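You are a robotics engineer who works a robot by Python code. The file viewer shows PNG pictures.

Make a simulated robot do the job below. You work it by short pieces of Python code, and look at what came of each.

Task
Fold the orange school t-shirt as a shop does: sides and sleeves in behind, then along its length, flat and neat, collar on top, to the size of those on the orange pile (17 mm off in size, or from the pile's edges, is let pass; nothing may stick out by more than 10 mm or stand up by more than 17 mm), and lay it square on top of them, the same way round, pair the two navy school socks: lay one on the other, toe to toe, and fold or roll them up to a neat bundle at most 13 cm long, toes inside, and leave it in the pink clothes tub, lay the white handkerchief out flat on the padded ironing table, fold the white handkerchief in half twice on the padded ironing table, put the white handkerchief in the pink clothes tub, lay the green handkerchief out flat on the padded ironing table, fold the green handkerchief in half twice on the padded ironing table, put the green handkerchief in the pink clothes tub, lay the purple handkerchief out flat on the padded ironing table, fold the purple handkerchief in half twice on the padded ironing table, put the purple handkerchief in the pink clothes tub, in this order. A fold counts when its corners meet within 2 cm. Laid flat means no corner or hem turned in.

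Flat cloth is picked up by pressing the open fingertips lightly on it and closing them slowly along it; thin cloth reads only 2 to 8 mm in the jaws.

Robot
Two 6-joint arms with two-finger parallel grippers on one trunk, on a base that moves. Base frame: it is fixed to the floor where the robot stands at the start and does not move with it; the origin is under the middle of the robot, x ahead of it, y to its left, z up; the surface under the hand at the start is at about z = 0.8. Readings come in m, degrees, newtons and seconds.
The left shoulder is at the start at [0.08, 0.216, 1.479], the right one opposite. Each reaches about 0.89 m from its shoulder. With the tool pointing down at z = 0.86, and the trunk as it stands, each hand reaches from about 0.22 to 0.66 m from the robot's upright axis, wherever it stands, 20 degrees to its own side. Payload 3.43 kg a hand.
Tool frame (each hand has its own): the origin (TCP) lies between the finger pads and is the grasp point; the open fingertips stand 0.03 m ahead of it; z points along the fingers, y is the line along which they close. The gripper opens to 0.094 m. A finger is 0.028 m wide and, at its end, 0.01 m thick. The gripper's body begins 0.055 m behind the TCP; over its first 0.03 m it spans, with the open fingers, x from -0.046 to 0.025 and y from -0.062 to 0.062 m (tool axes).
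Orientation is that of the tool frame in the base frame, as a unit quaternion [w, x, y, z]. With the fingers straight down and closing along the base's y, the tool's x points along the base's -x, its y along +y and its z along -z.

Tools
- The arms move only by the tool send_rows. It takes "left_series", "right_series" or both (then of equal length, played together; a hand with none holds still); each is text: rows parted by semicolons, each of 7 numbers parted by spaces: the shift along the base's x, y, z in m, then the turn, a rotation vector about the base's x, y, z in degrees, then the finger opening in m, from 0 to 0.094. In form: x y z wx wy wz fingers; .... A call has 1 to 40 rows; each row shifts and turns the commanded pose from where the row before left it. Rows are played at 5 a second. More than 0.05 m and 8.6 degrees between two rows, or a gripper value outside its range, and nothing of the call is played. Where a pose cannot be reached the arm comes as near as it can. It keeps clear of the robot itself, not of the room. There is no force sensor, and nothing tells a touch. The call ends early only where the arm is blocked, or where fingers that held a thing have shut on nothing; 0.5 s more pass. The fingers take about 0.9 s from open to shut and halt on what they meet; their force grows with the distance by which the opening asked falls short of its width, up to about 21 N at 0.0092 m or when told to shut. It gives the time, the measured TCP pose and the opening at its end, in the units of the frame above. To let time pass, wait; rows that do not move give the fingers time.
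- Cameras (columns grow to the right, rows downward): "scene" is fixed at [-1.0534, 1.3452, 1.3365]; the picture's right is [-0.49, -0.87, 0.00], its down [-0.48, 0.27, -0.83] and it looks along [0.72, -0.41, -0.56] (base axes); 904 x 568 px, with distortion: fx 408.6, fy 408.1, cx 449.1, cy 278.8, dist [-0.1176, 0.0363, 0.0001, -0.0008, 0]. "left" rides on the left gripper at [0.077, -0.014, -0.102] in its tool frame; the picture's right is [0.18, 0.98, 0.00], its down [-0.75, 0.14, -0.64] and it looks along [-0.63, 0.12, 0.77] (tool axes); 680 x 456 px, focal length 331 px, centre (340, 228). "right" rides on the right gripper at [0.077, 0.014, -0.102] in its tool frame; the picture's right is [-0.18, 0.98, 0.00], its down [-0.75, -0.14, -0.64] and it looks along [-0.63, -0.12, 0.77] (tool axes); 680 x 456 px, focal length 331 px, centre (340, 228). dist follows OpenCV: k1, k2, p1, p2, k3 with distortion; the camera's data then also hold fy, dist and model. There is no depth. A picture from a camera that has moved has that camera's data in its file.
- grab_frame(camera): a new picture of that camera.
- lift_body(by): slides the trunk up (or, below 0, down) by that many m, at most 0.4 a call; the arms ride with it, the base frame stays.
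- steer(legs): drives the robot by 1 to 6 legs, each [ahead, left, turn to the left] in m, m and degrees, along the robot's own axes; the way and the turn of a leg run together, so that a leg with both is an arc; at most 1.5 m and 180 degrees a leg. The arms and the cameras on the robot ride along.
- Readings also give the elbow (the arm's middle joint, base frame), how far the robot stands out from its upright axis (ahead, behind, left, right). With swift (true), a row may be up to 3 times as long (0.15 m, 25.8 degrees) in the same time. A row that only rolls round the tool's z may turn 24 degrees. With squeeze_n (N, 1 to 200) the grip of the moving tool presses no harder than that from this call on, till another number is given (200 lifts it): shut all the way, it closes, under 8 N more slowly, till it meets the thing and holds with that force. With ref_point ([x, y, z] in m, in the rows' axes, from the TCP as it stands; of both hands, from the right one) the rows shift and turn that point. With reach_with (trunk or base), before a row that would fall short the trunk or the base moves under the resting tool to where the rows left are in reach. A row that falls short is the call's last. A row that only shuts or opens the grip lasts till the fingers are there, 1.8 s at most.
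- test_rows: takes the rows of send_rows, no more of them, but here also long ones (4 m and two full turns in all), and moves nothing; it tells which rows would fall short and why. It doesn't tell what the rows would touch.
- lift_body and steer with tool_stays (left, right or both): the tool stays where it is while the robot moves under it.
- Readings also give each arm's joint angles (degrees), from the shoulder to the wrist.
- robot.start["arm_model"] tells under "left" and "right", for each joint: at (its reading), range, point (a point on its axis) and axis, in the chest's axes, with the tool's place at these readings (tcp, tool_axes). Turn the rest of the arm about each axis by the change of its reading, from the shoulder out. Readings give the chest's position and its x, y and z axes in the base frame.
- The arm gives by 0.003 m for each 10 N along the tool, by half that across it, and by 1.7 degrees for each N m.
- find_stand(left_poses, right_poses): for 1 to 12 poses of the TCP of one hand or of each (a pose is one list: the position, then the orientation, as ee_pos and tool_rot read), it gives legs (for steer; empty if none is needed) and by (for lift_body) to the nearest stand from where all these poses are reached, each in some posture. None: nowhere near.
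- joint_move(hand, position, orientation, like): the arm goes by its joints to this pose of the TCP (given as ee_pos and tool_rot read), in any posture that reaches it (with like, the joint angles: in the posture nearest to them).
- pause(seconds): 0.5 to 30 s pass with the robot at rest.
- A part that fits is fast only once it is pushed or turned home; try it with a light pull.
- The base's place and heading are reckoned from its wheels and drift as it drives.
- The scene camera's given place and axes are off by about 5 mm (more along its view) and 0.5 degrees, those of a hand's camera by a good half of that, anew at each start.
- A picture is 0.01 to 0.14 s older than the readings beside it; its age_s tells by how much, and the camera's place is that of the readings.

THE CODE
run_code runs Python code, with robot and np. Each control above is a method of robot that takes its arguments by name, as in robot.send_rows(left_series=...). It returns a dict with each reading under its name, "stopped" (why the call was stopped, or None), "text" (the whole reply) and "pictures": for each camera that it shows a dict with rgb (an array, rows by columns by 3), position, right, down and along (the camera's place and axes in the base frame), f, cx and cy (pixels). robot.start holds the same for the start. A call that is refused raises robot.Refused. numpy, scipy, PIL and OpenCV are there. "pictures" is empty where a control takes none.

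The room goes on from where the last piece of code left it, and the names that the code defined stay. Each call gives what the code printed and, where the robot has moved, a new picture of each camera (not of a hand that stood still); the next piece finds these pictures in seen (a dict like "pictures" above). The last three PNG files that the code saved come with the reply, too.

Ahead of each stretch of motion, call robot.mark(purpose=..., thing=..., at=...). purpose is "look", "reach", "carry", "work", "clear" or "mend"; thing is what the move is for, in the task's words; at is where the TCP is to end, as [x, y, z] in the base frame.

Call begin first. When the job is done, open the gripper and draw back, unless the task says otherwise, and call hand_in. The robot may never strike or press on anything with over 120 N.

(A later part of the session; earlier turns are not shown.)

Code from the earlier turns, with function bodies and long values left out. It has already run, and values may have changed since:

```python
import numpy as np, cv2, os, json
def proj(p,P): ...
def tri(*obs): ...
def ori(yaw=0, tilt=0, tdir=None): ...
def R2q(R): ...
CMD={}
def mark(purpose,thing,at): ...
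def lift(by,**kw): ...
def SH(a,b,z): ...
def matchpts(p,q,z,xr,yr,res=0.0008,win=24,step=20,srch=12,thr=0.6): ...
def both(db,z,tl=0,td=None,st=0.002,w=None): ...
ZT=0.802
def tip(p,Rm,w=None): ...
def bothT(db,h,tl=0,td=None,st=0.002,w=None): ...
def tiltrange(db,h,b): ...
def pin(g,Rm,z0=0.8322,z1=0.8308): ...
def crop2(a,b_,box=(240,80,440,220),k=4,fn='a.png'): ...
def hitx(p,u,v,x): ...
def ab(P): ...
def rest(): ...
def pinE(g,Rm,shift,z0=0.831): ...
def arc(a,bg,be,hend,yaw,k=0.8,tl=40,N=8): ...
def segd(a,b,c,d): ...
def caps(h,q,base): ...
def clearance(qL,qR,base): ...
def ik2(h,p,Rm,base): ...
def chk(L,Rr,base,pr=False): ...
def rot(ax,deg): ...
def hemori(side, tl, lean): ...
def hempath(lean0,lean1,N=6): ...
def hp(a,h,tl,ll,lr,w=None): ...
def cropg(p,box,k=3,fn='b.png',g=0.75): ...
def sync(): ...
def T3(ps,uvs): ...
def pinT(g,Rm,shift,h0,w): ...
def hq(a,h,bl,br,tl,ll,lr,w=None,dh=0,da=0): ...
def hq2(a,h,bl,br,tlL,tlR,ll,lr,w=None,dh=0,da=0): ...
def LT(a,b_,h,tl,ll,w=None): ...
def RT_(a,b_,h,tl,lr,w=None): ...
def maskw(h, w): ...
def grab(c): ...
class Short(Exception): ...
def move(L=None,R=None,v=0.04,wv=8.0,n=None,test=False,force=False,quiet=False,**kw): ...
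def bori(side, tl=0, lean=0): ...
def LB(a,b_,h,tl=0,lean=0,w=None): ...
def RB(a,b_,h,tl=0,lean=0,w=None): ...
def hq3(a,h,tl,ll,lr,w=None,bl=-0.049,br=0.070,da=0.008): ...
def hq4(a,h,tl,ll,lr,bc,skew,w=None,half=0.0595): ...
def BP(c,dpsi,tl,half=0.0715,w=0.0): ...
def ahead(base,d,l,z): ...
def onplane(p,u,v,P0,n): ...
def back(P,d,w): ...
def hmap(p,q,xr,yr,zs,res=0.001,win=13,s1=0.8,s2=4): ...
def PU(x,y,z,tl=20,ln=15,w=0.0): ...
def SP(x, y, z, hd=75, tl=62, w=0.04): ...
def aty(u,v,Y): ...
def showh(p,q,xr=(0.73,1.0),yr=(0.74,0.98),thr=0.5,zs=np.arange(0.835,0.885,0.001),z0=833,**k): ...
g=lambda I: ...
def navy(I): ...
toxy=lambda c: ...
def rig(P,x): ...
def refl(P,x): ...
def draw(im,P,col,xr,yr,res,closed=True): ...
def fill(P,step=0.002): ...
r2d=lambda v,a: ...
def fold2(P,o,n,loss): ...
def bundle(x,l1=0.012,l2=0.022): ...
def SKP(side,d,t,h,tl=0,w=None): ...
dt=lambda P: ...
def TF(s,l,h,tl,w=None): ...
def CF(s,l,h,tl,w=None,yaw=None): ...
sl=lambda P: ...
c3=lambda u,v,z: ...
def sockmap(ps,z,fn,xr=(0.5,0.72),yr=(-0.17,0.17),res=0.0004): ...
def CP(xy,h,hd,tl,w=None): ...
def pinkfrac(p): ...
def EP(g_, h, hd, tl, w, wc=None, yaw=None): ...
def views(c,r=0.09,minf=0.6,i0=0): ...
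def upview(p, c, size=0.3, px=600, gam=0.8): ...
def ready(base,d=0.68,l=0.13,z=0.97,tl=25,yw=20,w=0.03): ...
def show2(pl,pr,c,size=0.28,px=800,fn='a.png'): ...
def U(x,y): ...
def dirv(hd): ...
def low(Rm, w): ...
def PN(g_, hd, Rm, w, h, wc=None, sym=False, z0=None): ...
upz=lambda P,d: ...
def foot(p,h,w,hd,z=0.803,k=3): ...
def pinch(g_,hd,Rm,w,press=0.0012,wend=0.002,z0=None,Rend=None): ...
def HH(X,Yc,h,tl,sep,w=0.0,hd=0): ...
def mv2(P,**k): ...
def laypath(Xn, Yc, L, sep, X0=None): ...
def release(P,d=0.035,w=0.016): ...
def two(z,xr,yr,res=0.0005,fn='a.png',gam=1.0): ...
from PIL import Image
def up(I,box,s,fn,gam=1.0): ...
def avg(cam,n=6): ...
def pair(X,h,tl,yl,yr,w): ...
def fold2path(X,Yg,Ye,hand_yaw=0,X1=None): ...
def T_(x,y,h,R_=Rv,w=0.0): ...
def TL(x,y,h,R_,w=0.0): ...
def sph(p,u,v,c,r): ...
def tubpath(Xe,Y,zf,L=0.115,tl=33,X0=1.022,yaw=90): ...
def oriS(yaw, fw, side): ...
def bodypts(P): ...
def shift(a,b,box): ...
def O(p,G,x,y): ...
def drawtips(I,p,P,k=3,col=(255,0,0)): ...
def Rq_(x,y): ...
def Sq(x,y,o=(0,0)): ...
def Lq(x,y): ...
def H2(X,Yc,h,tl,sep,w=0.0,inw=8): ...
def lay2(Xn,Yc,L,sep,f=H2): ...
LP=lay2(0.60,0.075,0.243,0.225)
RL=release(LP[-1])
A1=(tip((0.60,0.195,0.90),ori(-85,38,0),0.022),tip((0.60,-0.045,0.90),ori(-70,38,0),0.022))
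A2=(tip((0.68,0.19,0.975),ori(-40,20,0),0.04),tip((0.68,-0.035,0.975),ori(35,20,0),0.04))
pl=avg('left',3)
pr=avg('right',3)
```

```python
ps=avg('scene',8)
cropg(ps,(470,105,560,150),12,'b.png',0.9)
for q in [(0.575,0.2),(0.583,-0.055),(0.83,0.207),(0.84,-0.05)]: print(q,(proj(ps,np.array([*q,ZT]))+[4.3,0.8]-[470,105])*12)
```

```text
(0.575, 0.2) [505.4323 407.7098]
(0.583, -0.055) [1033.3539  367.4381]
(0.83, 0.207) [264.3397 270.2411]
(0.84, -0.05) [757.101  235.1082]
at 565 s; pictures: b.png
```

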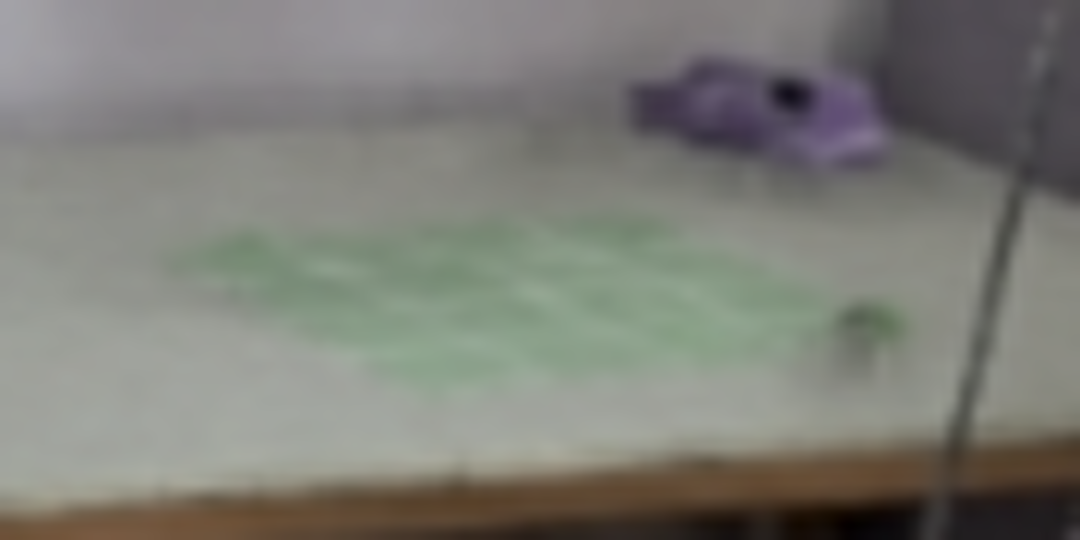

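```python
mark('reach','green handkerchief',(0.6,-0.02,0.91))
PR_=tip((0.615,-0.015,0.885),ori(40,5,0),0.0); PL_=tip((0.62,0.185,0.93),ori(-75,10,-20),0.04)
print(chk([PL_],[PR_],(0.179,0.012,0,1.4546),True))
r=move(L=[PL_],R=[PR_])
pl=avg('left',3);pr=avg('right',3)
two(ZT+0.002,(0.53,0.90),(-0.11,0.26),res=0.0005)
show2(pl,pr,(0.59,-0.04,0.815),0.12,600,'b.png')
```

```text
[  -5.   -4.    0.  113.    3. -100.  -69.] [-29.   5.   0.  96.  -2. -96. -11.] (0, 0, 82)
[(0, 0, 82)]
left tip [0.62   0.1837 0.9306] err mm [ 0.1 -1.2  0.7] deg 0.3 w 0.0387 t 566.5
right tip [ 0.6136 -0.0164  0.8851] err mm [-1.7 -1.2  0.1] deg 0.6 w 0.0000 t 566.5
at 566 s; pictures: scene, right, left, a.png, b.png
```

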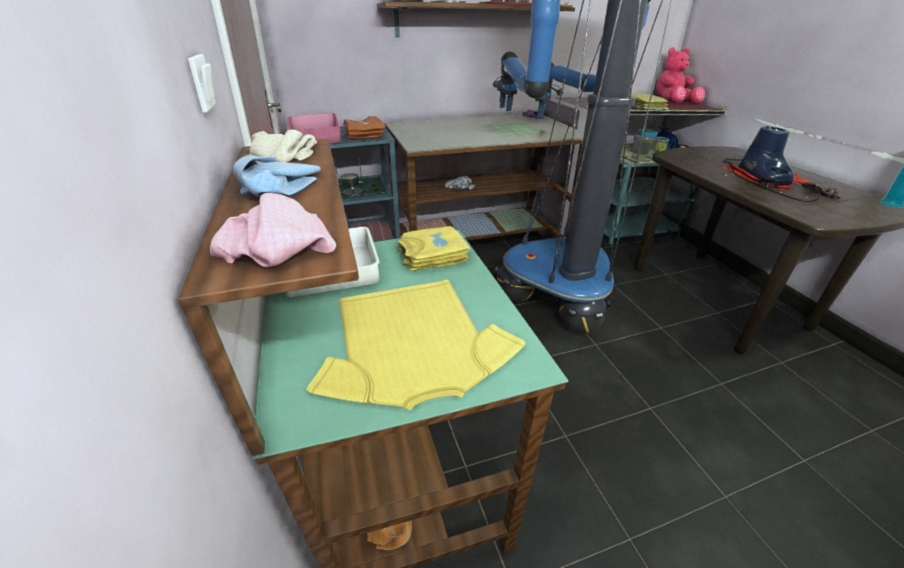

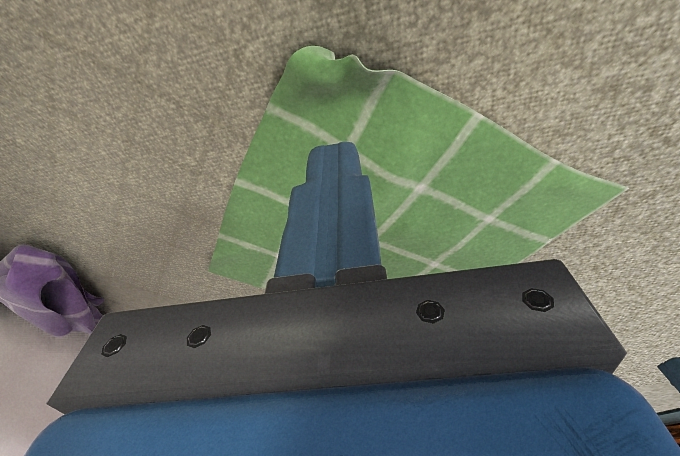

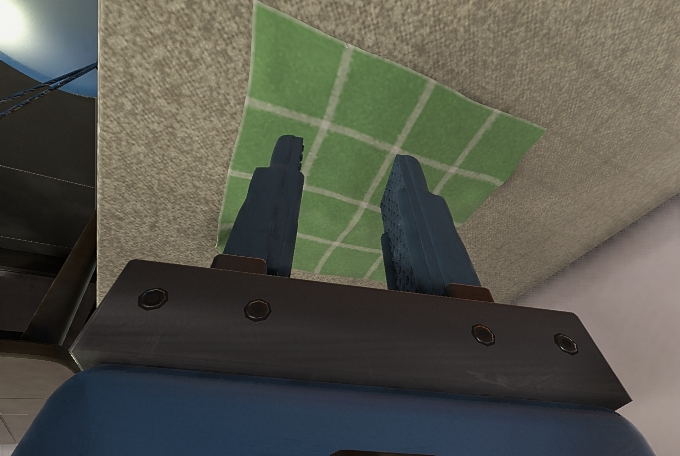

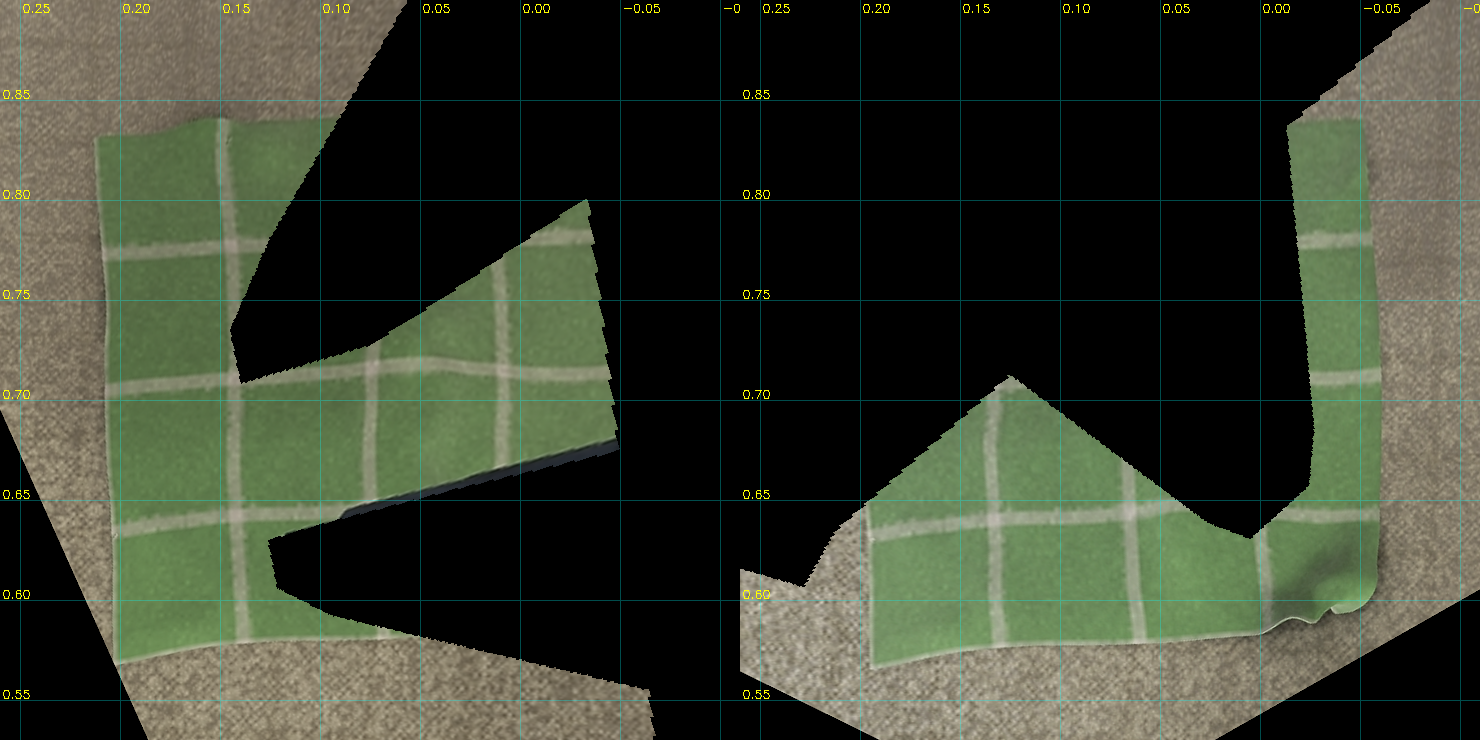

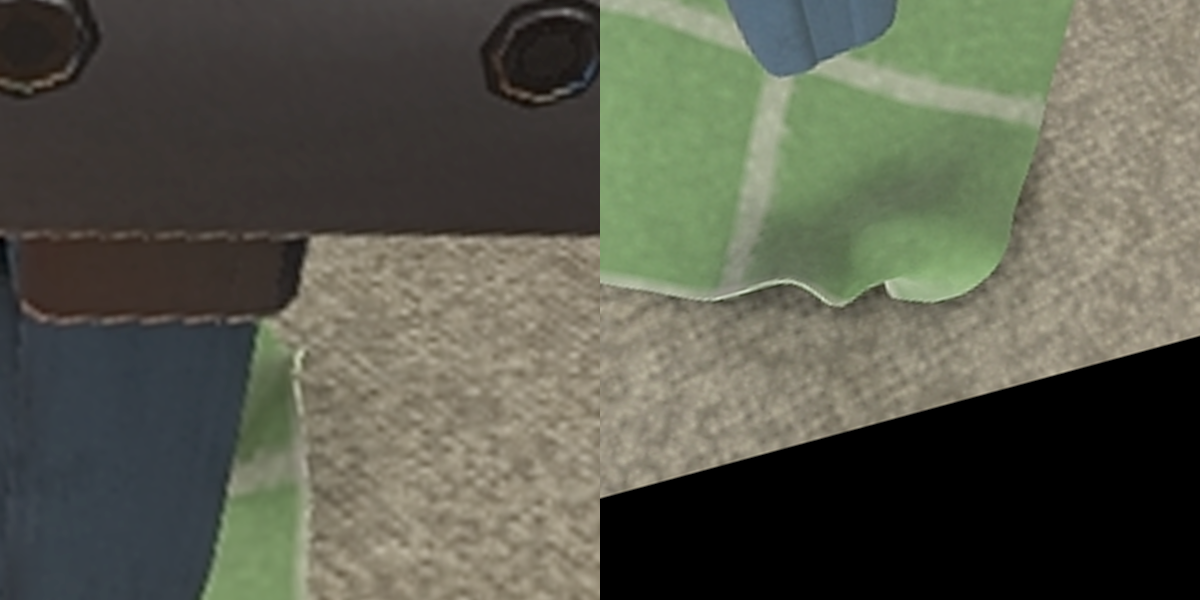

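```python
pr=avg('right',8)
cropg(pr,(260,25,400,120),9,'b.png',0.9)
cropg(pl,(195,200,260,265),10,'c.png',0.8)
ps=avg('scene',8); cropg(ps,(520,115,560,145),24,'a.png',0.9)
```

```text
at 566 s; pictures: b.png, c.png, a.png
```

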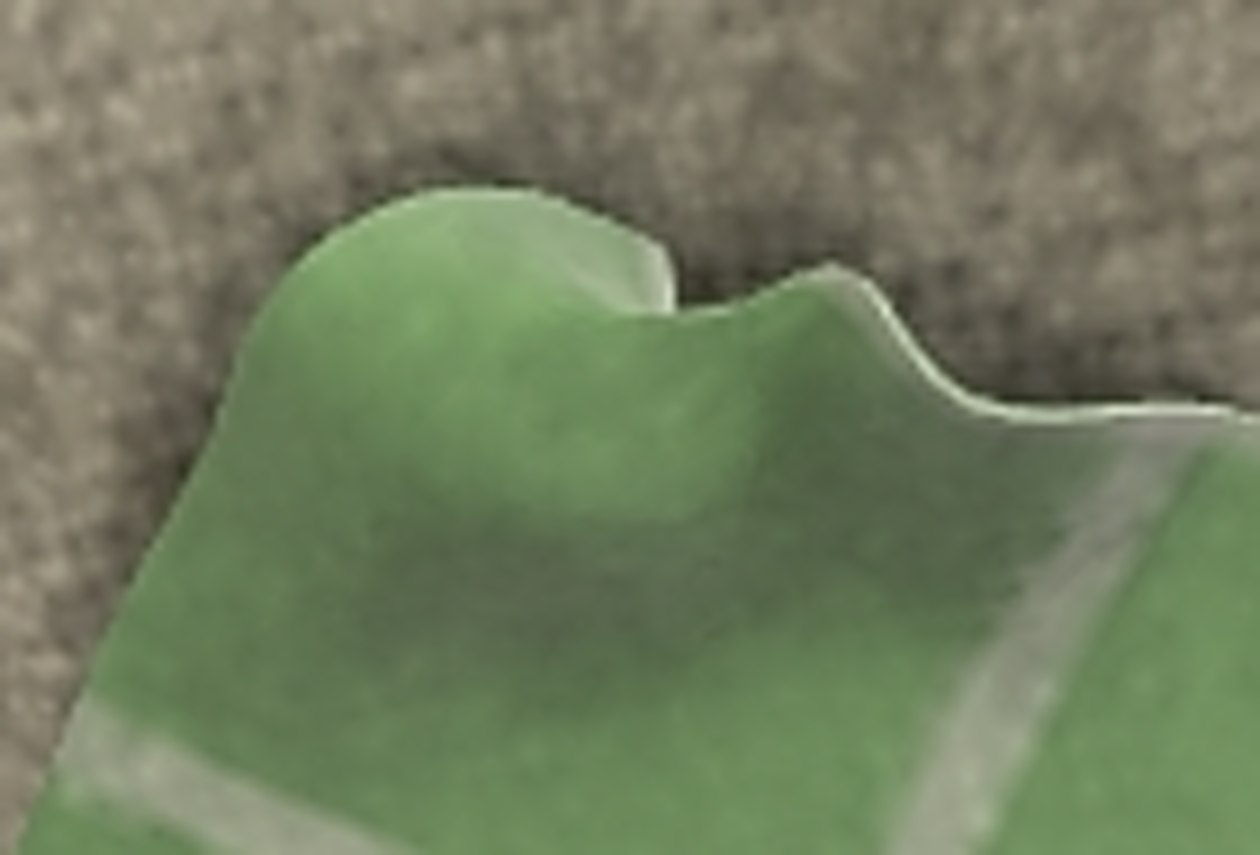

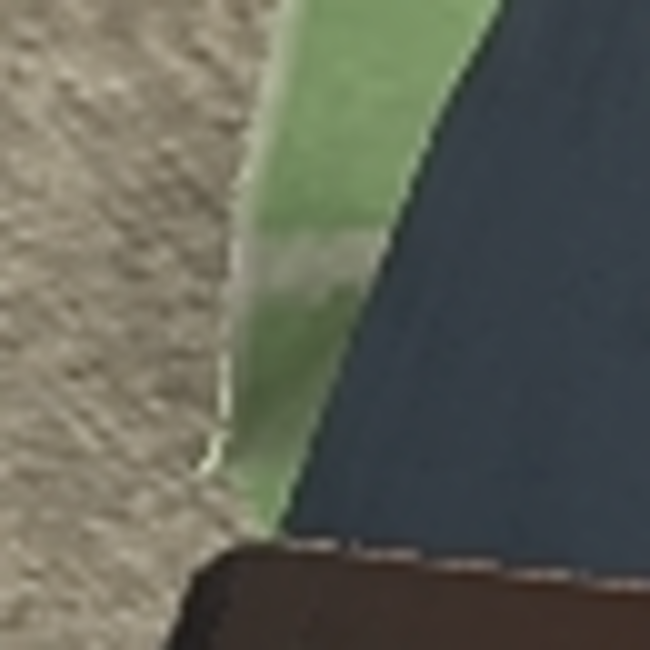

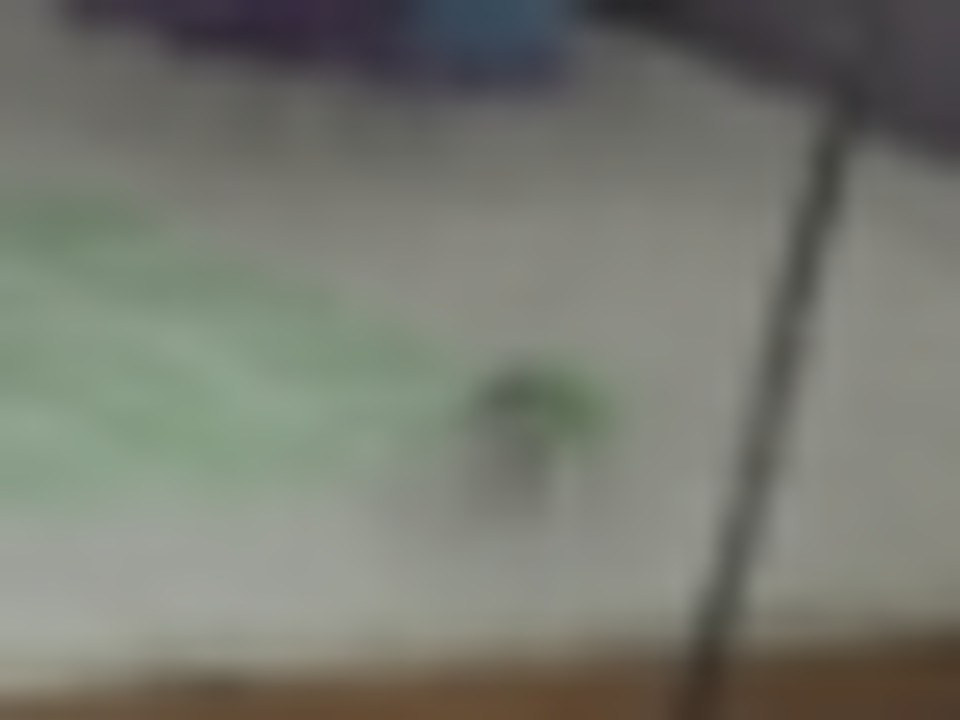

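```python
pr0=pr; pl0=pl
print(tri((pr,352.8,54.4),(pl,215.5,247)))
P=tip((0.580,-0.056,ZT+0.06),ori(45,35,45),0.0)
print(chk([CMD['left']],[P],(0.179,0.012,0,1.4546),True))
r=move(R=[P])
pr=avg('right',6)
a,GA=upview(pr0,(0.597,-0.035,0.812),0.09,700); b,GB=upview(pr,(0.597,-0.035,0.812),0.09,700)
Image.fromarray(np.hstack([a,b])).save('a.png')
```

```text
(array([ 0.5882, -0.0282,  0.8114]), [array([-1.5,  2.2]), array([-1.2, -0.6])])
[  -5.   -4.    0.  113.    3. -100.  -69.] [-13. -19.   0. 108.  21. -59. -38.] (0, 0, 179)
[(0, 0, 179)]
right tip [ 0.5788 -0.0575  0.8626] err mm [-1.3 -1.5  0.6] deg 0.4 w 0.0000 t 567.7
at 568 s; pictures: scene, right, a.png
```

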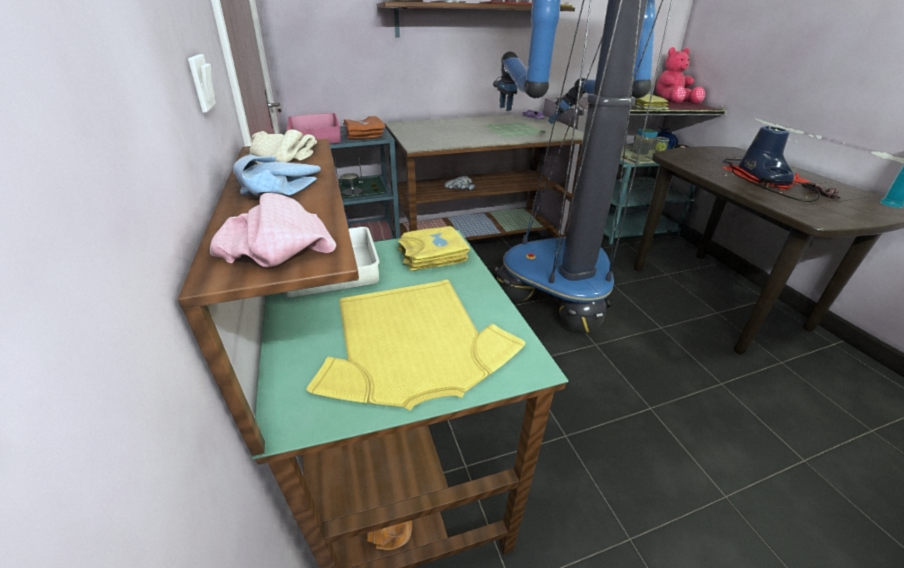

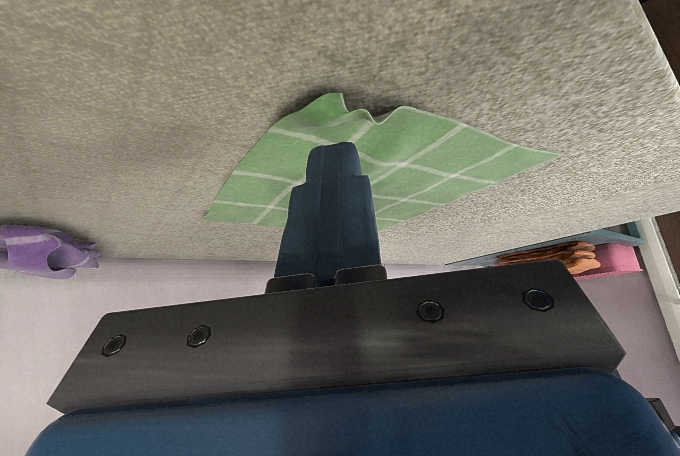

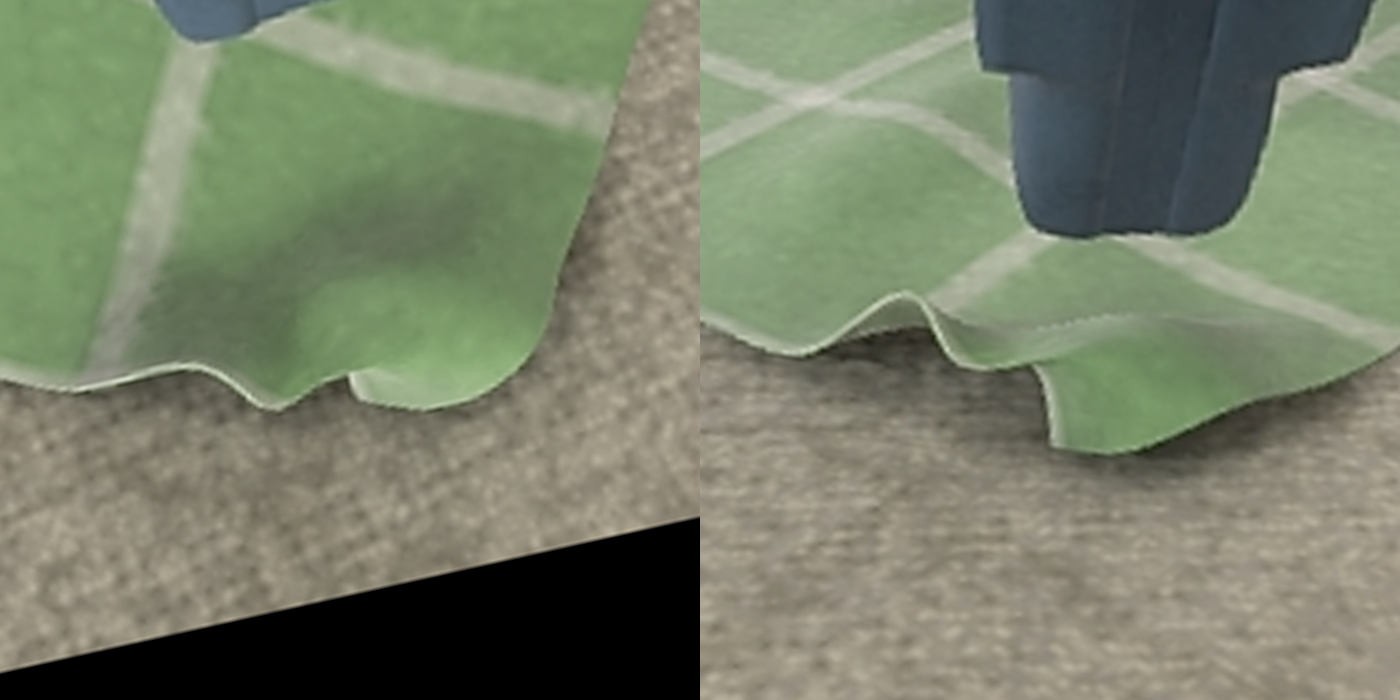

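```python
def T2(a,b): 
    X,e=tri(O(pr0,GA,*a),O(pr,GB,b[0]-700,b[1])); return X.round(4),e
for nm,a,b in [('tip',(358,398),(1056,445)),('hem top near tip',(352,374),(1040,366)),('hem dip',(272,408),(975,368)),('ridge1',(190,367),(905,293)),('stripe hem',(95,388),(800,353)),('rhem',(450,408),(1130,452)),('rstripe',(608,122),(1385,335)),('cross',(195,40),(1075,222))]:
    print(nm,T2(a,b))
```

```text
tip (array([ 0.5953, -0.0371,  0.7984]), [array([-0.6,  0.2]), array([ 0.6, -0.3])])
hem top near tip (array([ 0.594 , -0.0362,  0.8115]), [array([ 0.2, -0.1]), array([-0.2,  0. ])])
hem dip (array([ 0.588 , -0.0285,  0.8106]), [array([-2.2,  0.9]), array([ 2.2, -0.8])])
ridge1 (array([ 0.5876, -0.0176,  0.8177]), [array([-1.1,  0.4]), array([ 1. , -0.4])])
stripe hem (array([ 0.5835, -0.0029,  0.8043]), [array([ 1.9, -0.9]), array([-1.9,  0.6])])
rhem (array([ 0.5959, -0.0494,  0.8032]), [array([-0.1,  0. ]), array([ 0.1, -0.1])])
rstripe (array([ 0.6433, -0.0588,  0.8016]), [array([ 0.8, -0.3]), array([-0.7,  0.3])])
cross (array([0.6424, 0.0012, 0.7977]), [array([-2.3,  0.7]), array([ 2.1, -0.8])])
at 568 s; pictures: none, as the robot has not moved
```

```python
def EDG(x,y,h,yaw,tl,w=0.0):
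    # rear (lower) edge of the closed fingertips at x,y,h; tips lean along yaw
    R_=ori(yaw,tl,yaw); return tip(np.array([x,y,ZT+h])-0.012*R_[:,0],R_,w)
R_=ori(15,35,15); print(R_[:,0],low(R_,0))
t0=np.array([0.5953,-0.040]); d=dirv(15)[:2]
W=[EDG(*(t0-0.030*d),0.012,22,35),EDG(*(t0-0.020*d),0.004,15,35),EDG(*(t0+0.003*d),0.003,15,33),EDG(*(t0+0.003*d),-0.0007,15,25),
   EDG(*(t0+0.003*d+[-0.018,-0.022]),-0.0003,15,12),EDG(*(t0+0.003*d+[-0.019,-0.023]),0.0003,15,0),EDG(*(t0+[0.005,-0.012]),0.05,25,5)]
mark('work','green handkerchief',(0.59,-0.055,0.83))
r=move(R=W,n=[3,2,4,2,5,2,2])
pr=avg('right',4)
two(ZT+0.002,(0.53,0.90),(-0.11,0.26),res=0.0005)
a,GA=upview(pr,(0.597,-0.035,0.812),0.12,700); Image.fromarray(a).save('b.png')
```

```text
[-0.7912 -0.212  -0.5736] 0.006882917236212553
right tip [ 0.6104 -0.0489  0.8542] err mm [-0.9 -1.8  1.2] deg 0.5 w 0.0000 t 572.2
at 572 s; pictures: scene, right, a.png, b.png
```

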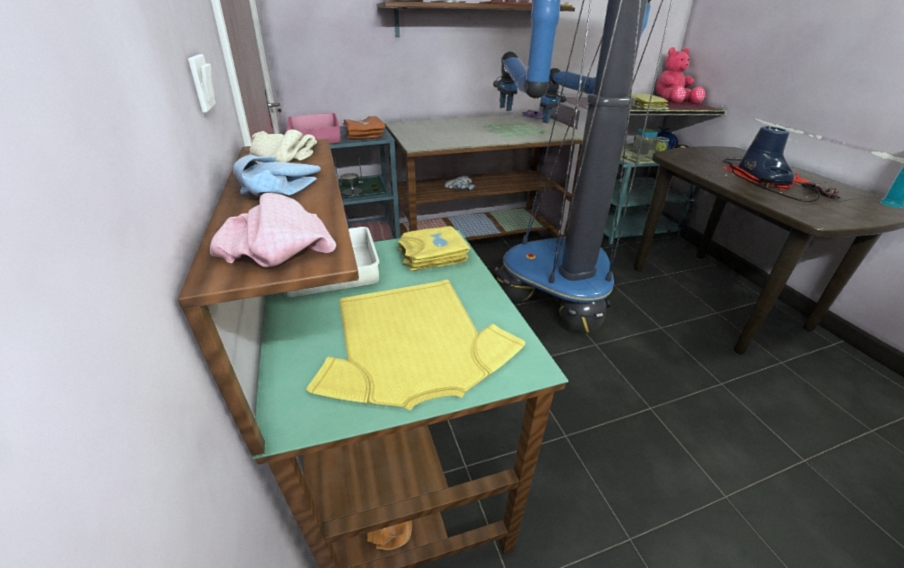

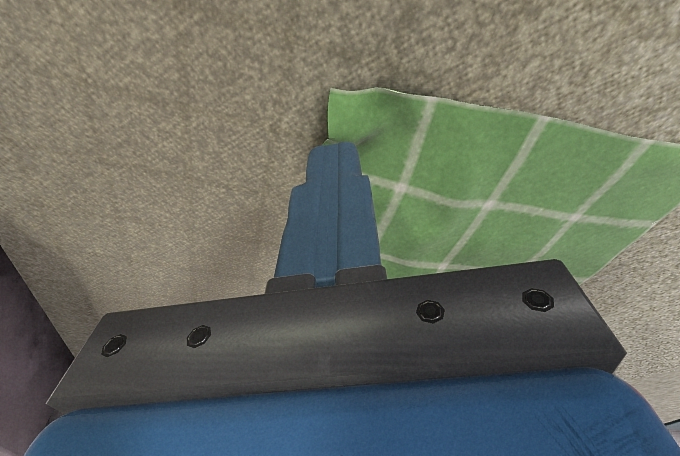

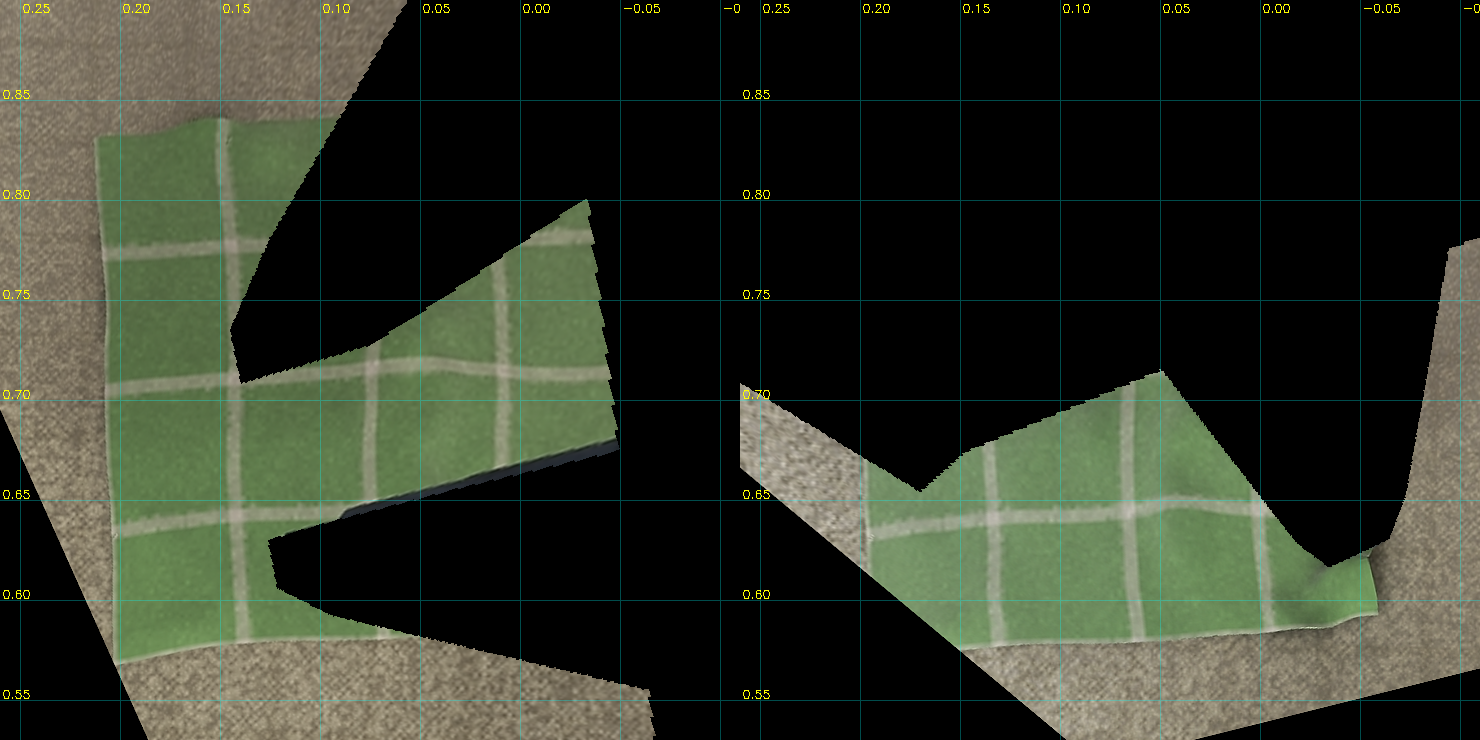

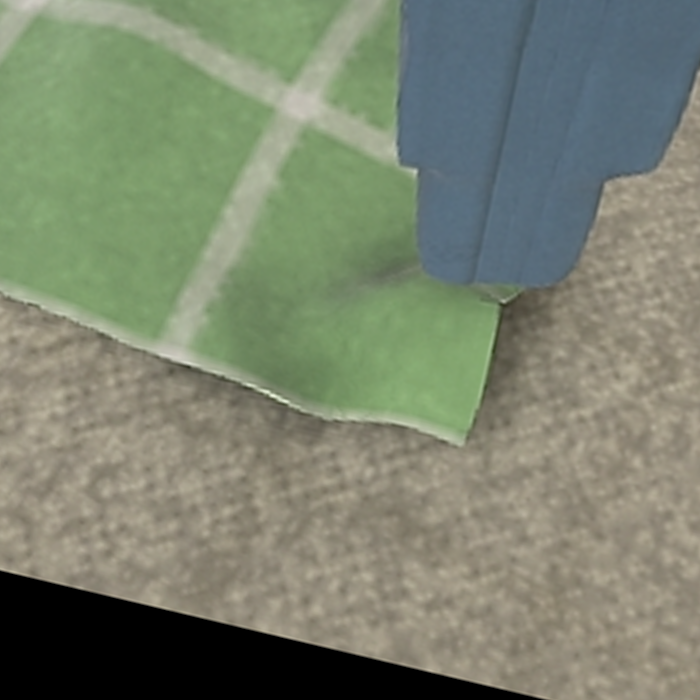

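```python
R_=ori(30,0)
W=[T_(0.594,-0.054,0.012,R_),T_(0.594,-0.054,-0.0004,R_),T_(0.578,-0.056,-0.0004,R_),T_(0.585,-0.055,0.014,R_),T_(0.622,-0.046,0.016,R_),T_(0.613,-0.049,0.0003,R_),T_(0.611,-0.050,0.0003,R_),T_(0.625,-0.045,0.03,ori(35,2)),T_(0.655,-0.02,0.10,ori(55,5,20),0.03)]
r=move(R=W,n=[2,2,3,1,2,2,1,1,2])
pr=avg('right',4);pl=avg('left',2)
two(ZT+0.002,(0.53,0.90),(-0.11,0.26),res=0.0005)
a,GA=upview(pr,(0.597,-0.035,0.812),0.12,700); Image.fromarray(a).save('b.png')
```

```text
right tip [ 0.6541 -0.0219  0.9027] err mm [-1.1 -1.7  0.7] deg 0.6 w 0.0302 t 576.0
at 576 s; pictures: scene, right, a.png, b.png
```

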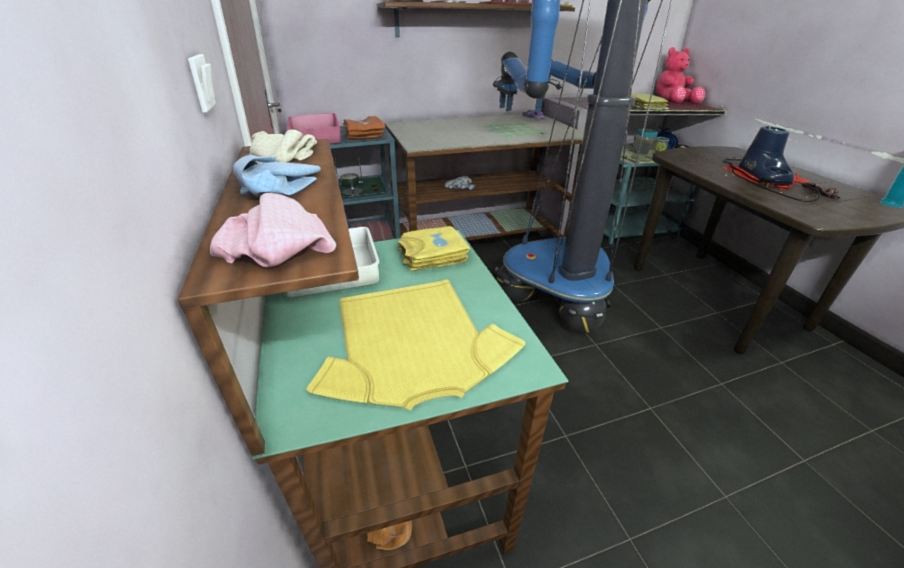

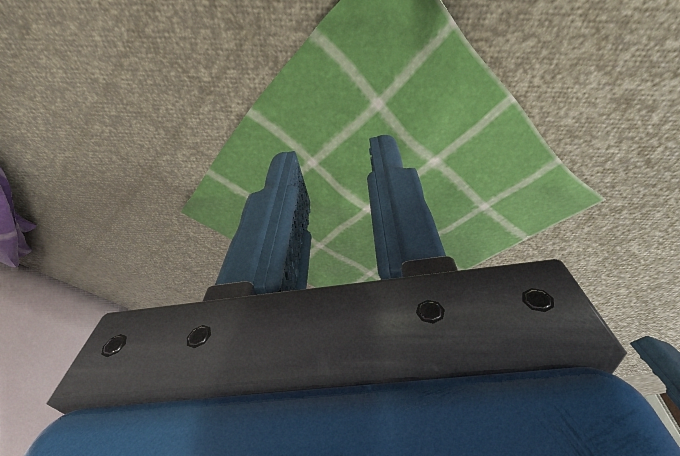

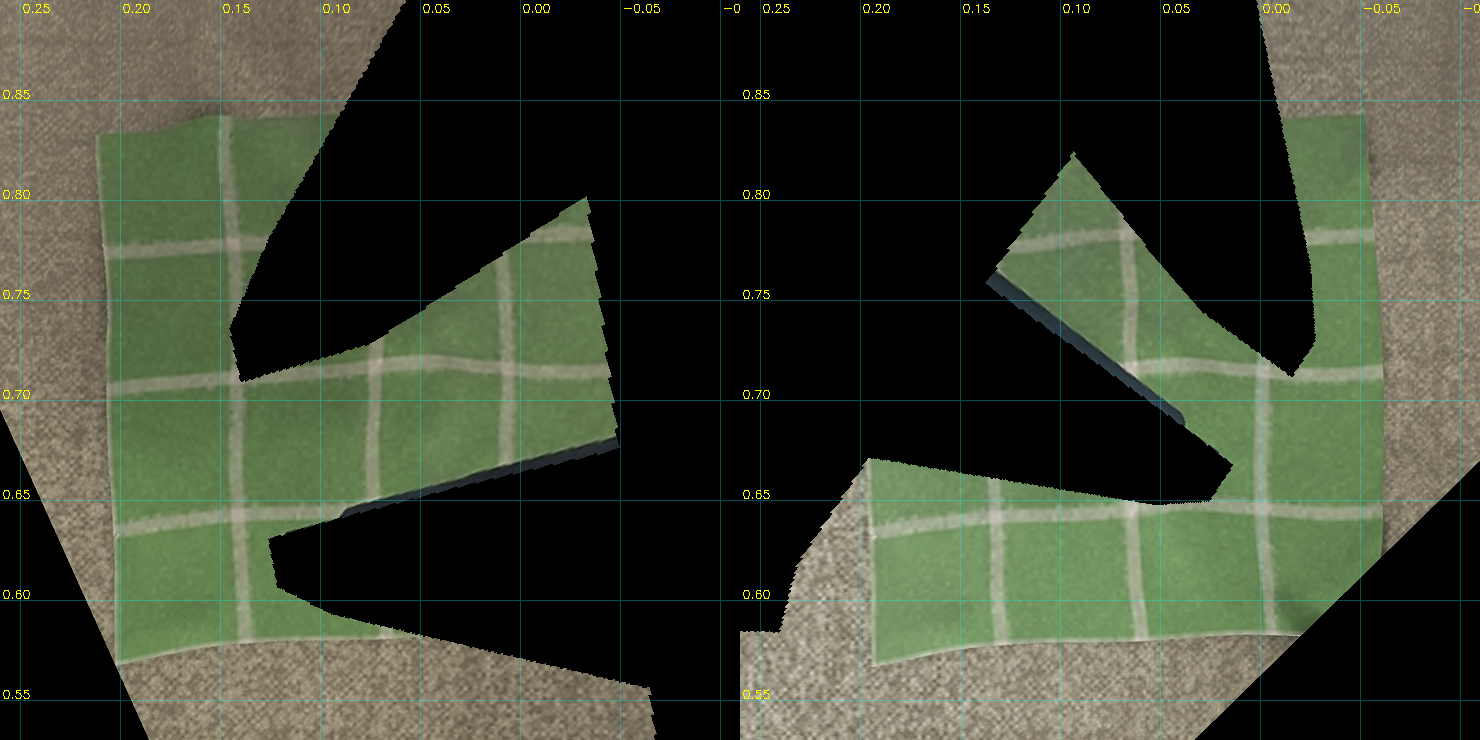

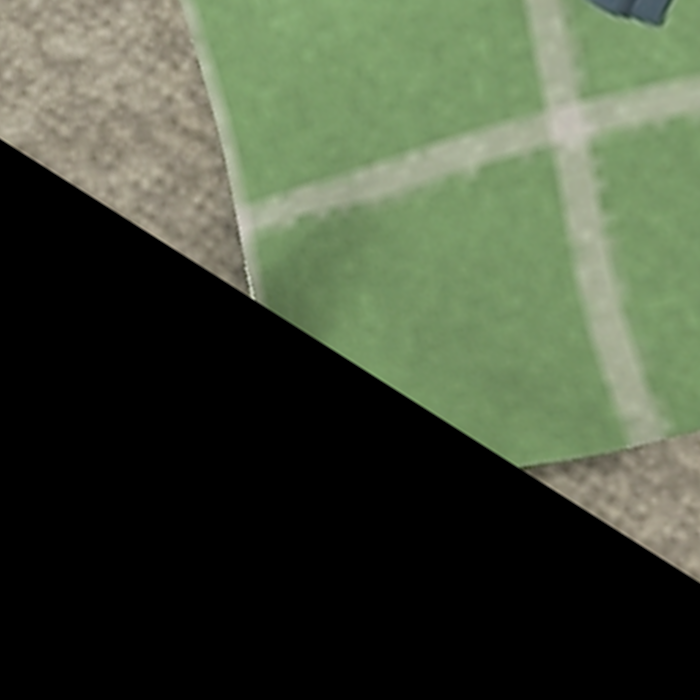

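```python
ps=avg('scene',8); cropg(ps,(470,105,560,150),12,'b.png',0.9)
cropg(pl,(195,200,260,275),10,'c.png',0.8)
for cz in (1.4546,1.36):
  for X,h,tl in((0.73,0.10,8),(0.73,0.10,12),(0.80,0.05,3),(0.82,0.0,0)):
    P=HH(X,0.075,h,tl,0.25,0.04); print(cz,X,h,tl,chk([P[0]],[P[1]],(0.179,0.012,0,cz),True))
```

```text
[ -4.  13.   0.  87.  -0. -93. -86.] [-19.  18.   0.  81.  -3. -92. -71.] (0, 0, 156)
1.4546 0.73 0.1 8 [(0, 0, 156)]
[ -4.  11.   0.  90.  -1. -89. -86.] [-20.  15.   0.  85.  -4. -88. -70.] (0, 0, 156)
1.4546 0.73 0.1 12 [(0, 0, 156)]
[ -3.  31.   0.  51.  -0. -80. -87.] [-16.  37.   0.  41.  -1. -75. -74.] (0, 0, 156)
1.4546 0.8 0.05 3 [(0, 0, 156)]
[ -3.  47.   0.  12.   0. -57. -87.] [-15.  48.   0.  12.  -0. -55. -75.] (12, 24, 162)
1.4546 0.82 0.0 0 [(12, 24, 162)]
[  -4.   17.    0.  100.   -1. -109.  -87.] [ -19.   20.    0.   95.   -3. -107.  -72.] (0, 0, 156)
1.36 0.73 0.1 8 [(0, 0, 156)]
[  -4.   14.    0.  103.   -1. -106.  -87.] [ -20.   18.    0.   98.   -4. -104.  -71.] (0, 0, 156)
1.36 0.73 0.1 12 [(0, 0, 156)]
[ -3.  30.   0.  71.  -0. -98. -87.] [-16.  34.   0.  64.  -1. -95. -74.] (0, 0, 156)
1.36 0.8 0.05 3 [(0, 0, 156)]
[ -3.  37.   0.  50.   0. -87. -87.] [-15.  43.   0.  39.  -0. -82. -75.] (0, 0, 156)
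1.36 0.82 0.0 0 [(0, 0, 156)]
at 576 s; pictures: b.png, c.png
```

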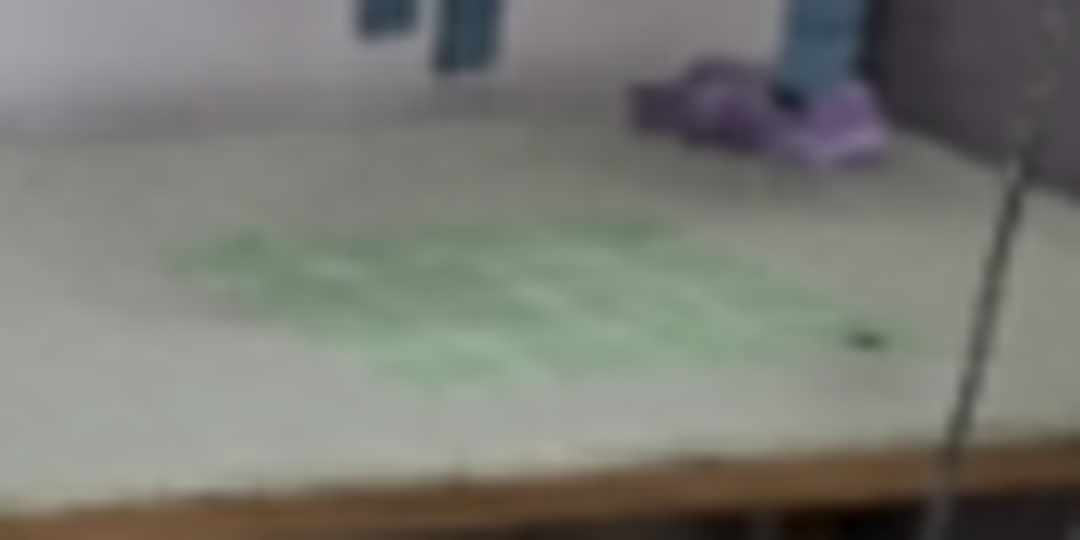

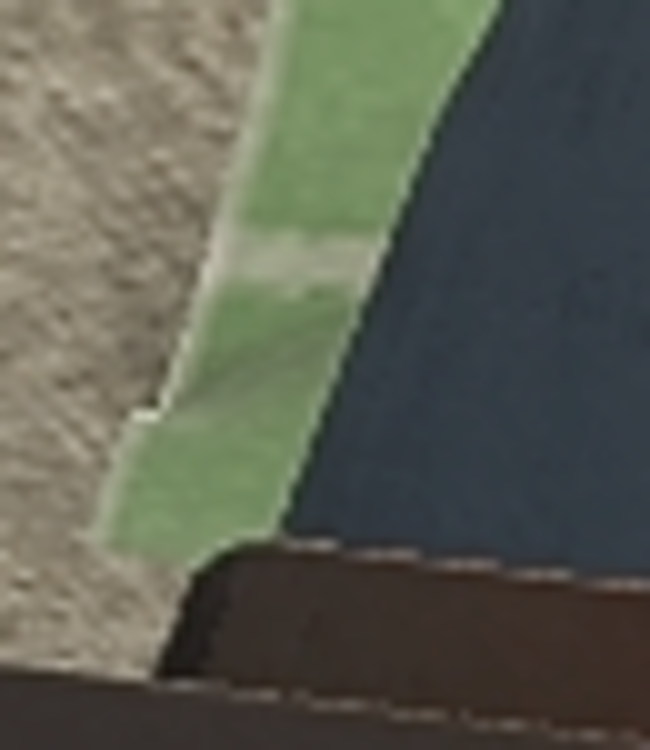

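```python
mark('reach','green handkerchief',(0.81,0.08,0.83))
P=(tip((0.80,0.193,ZT+0.15),ori(-90,3,0),0.046),tip((0.805,-0.036,ZT+0.15),ori(90,3,0),0.046))
print(chk([P[0]],[P[1]],(0.179,0.012,0,1.4546),True))
r=mv2([P])
robot.pause(seconds=1.0)
pl=avg('left',3);pr=avg('right',3)
two(ZT+0.002,(0.53,0.90),(-0.11,0.26),res=0.0005)
```

```text
[ -4.  30.   0.  72.  -0. -99. -86.] [-17.  35.   0.  62.  -1. -95. -73.] (0, 0, 135)
[(0, 0, 135)]
left tip [0.7998 0.1912 0.9535] err mm [-0.3 -1.8  1.5] deg 0.4 w 0.0446 t 577.6
right tip [ 0.8037 -0.038   0.9531] err mm [-1.4 -2.   1.1] deg 0.4 w 0.0462 t 577.6
at 579 s; pictures: scene, right, left, a.png
```

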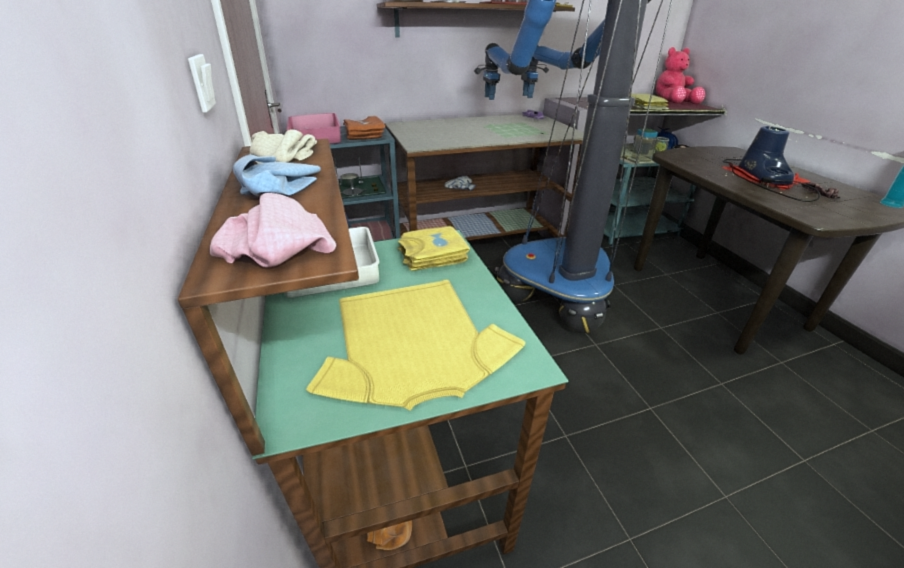

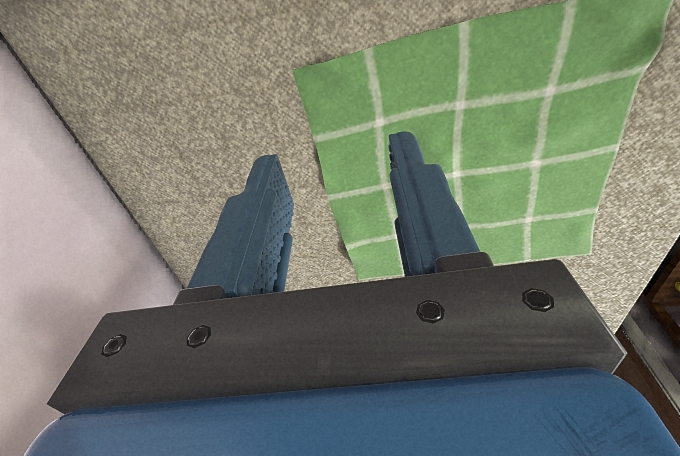

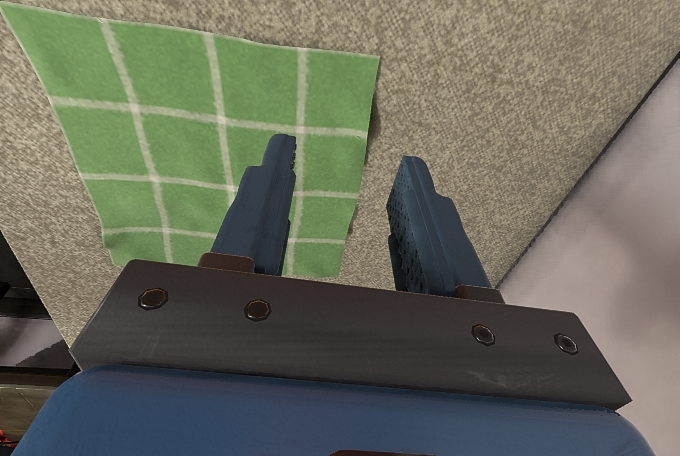

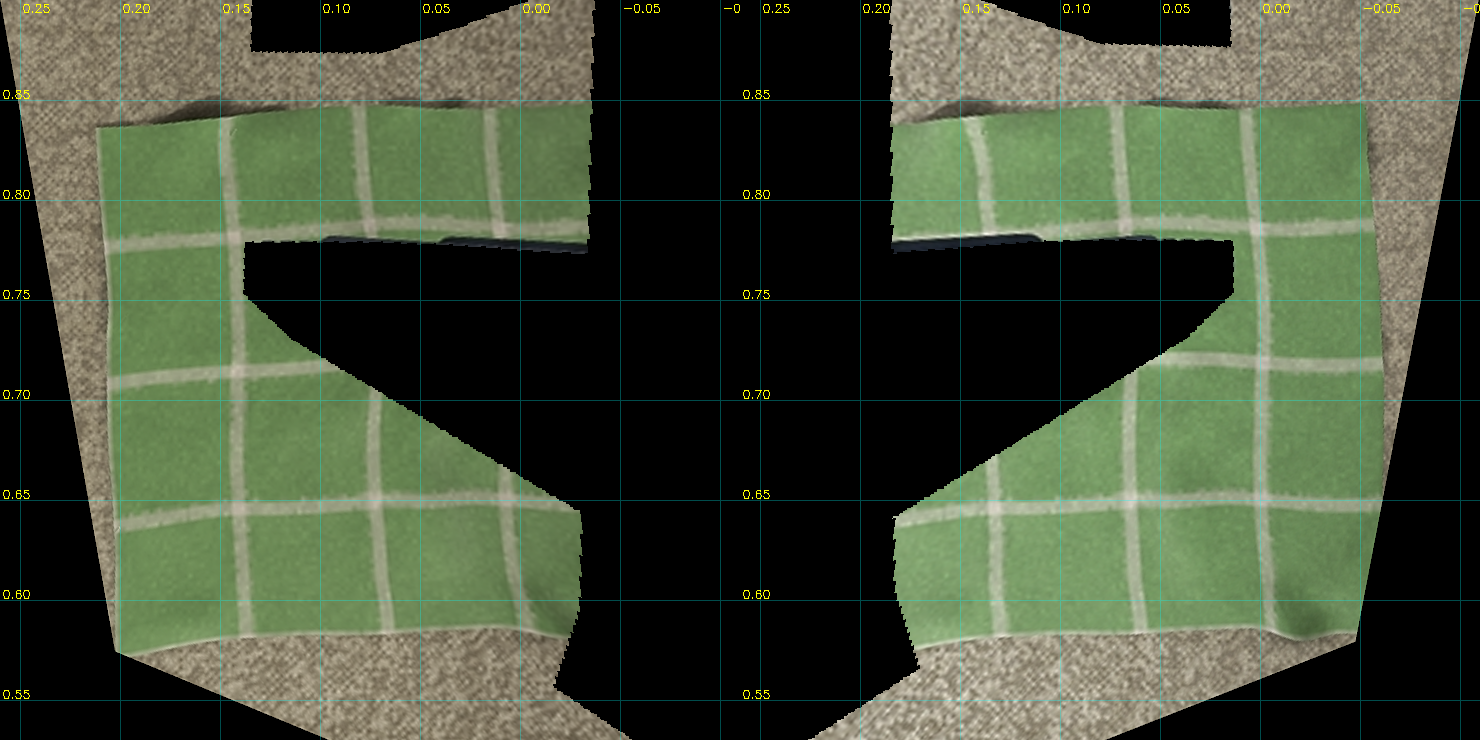

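```python
r=lift(-0.105)
pl=avg('left',3);pr=avg('right',3)
two(ZT+0.002,(0.70,0.90),(-0.11,0.26),res=0.0005)
```

```text
left [0.7992 0.1915 0.8792] z-axis [ 0.054  0.    -0.999] yaw -90.4 w 0.0446 q [-3.3, 29.5, 0.0, 72.7, -0.2, -99.1, -86.5]
right [ 0.8027 -0.0378  0.8784] z-axis [ 0.057  0.    -0.998] yaw 90.0 w 0.0462 q [-17.8, 35.3, 0.0, 62.6, -0.9, -94.8, -72.8]
base [ 0.1788  0.0116 -0.1     1.3503] t 580.5 stopped None
at 580 s; pictures: scene, right, left, a.png
```

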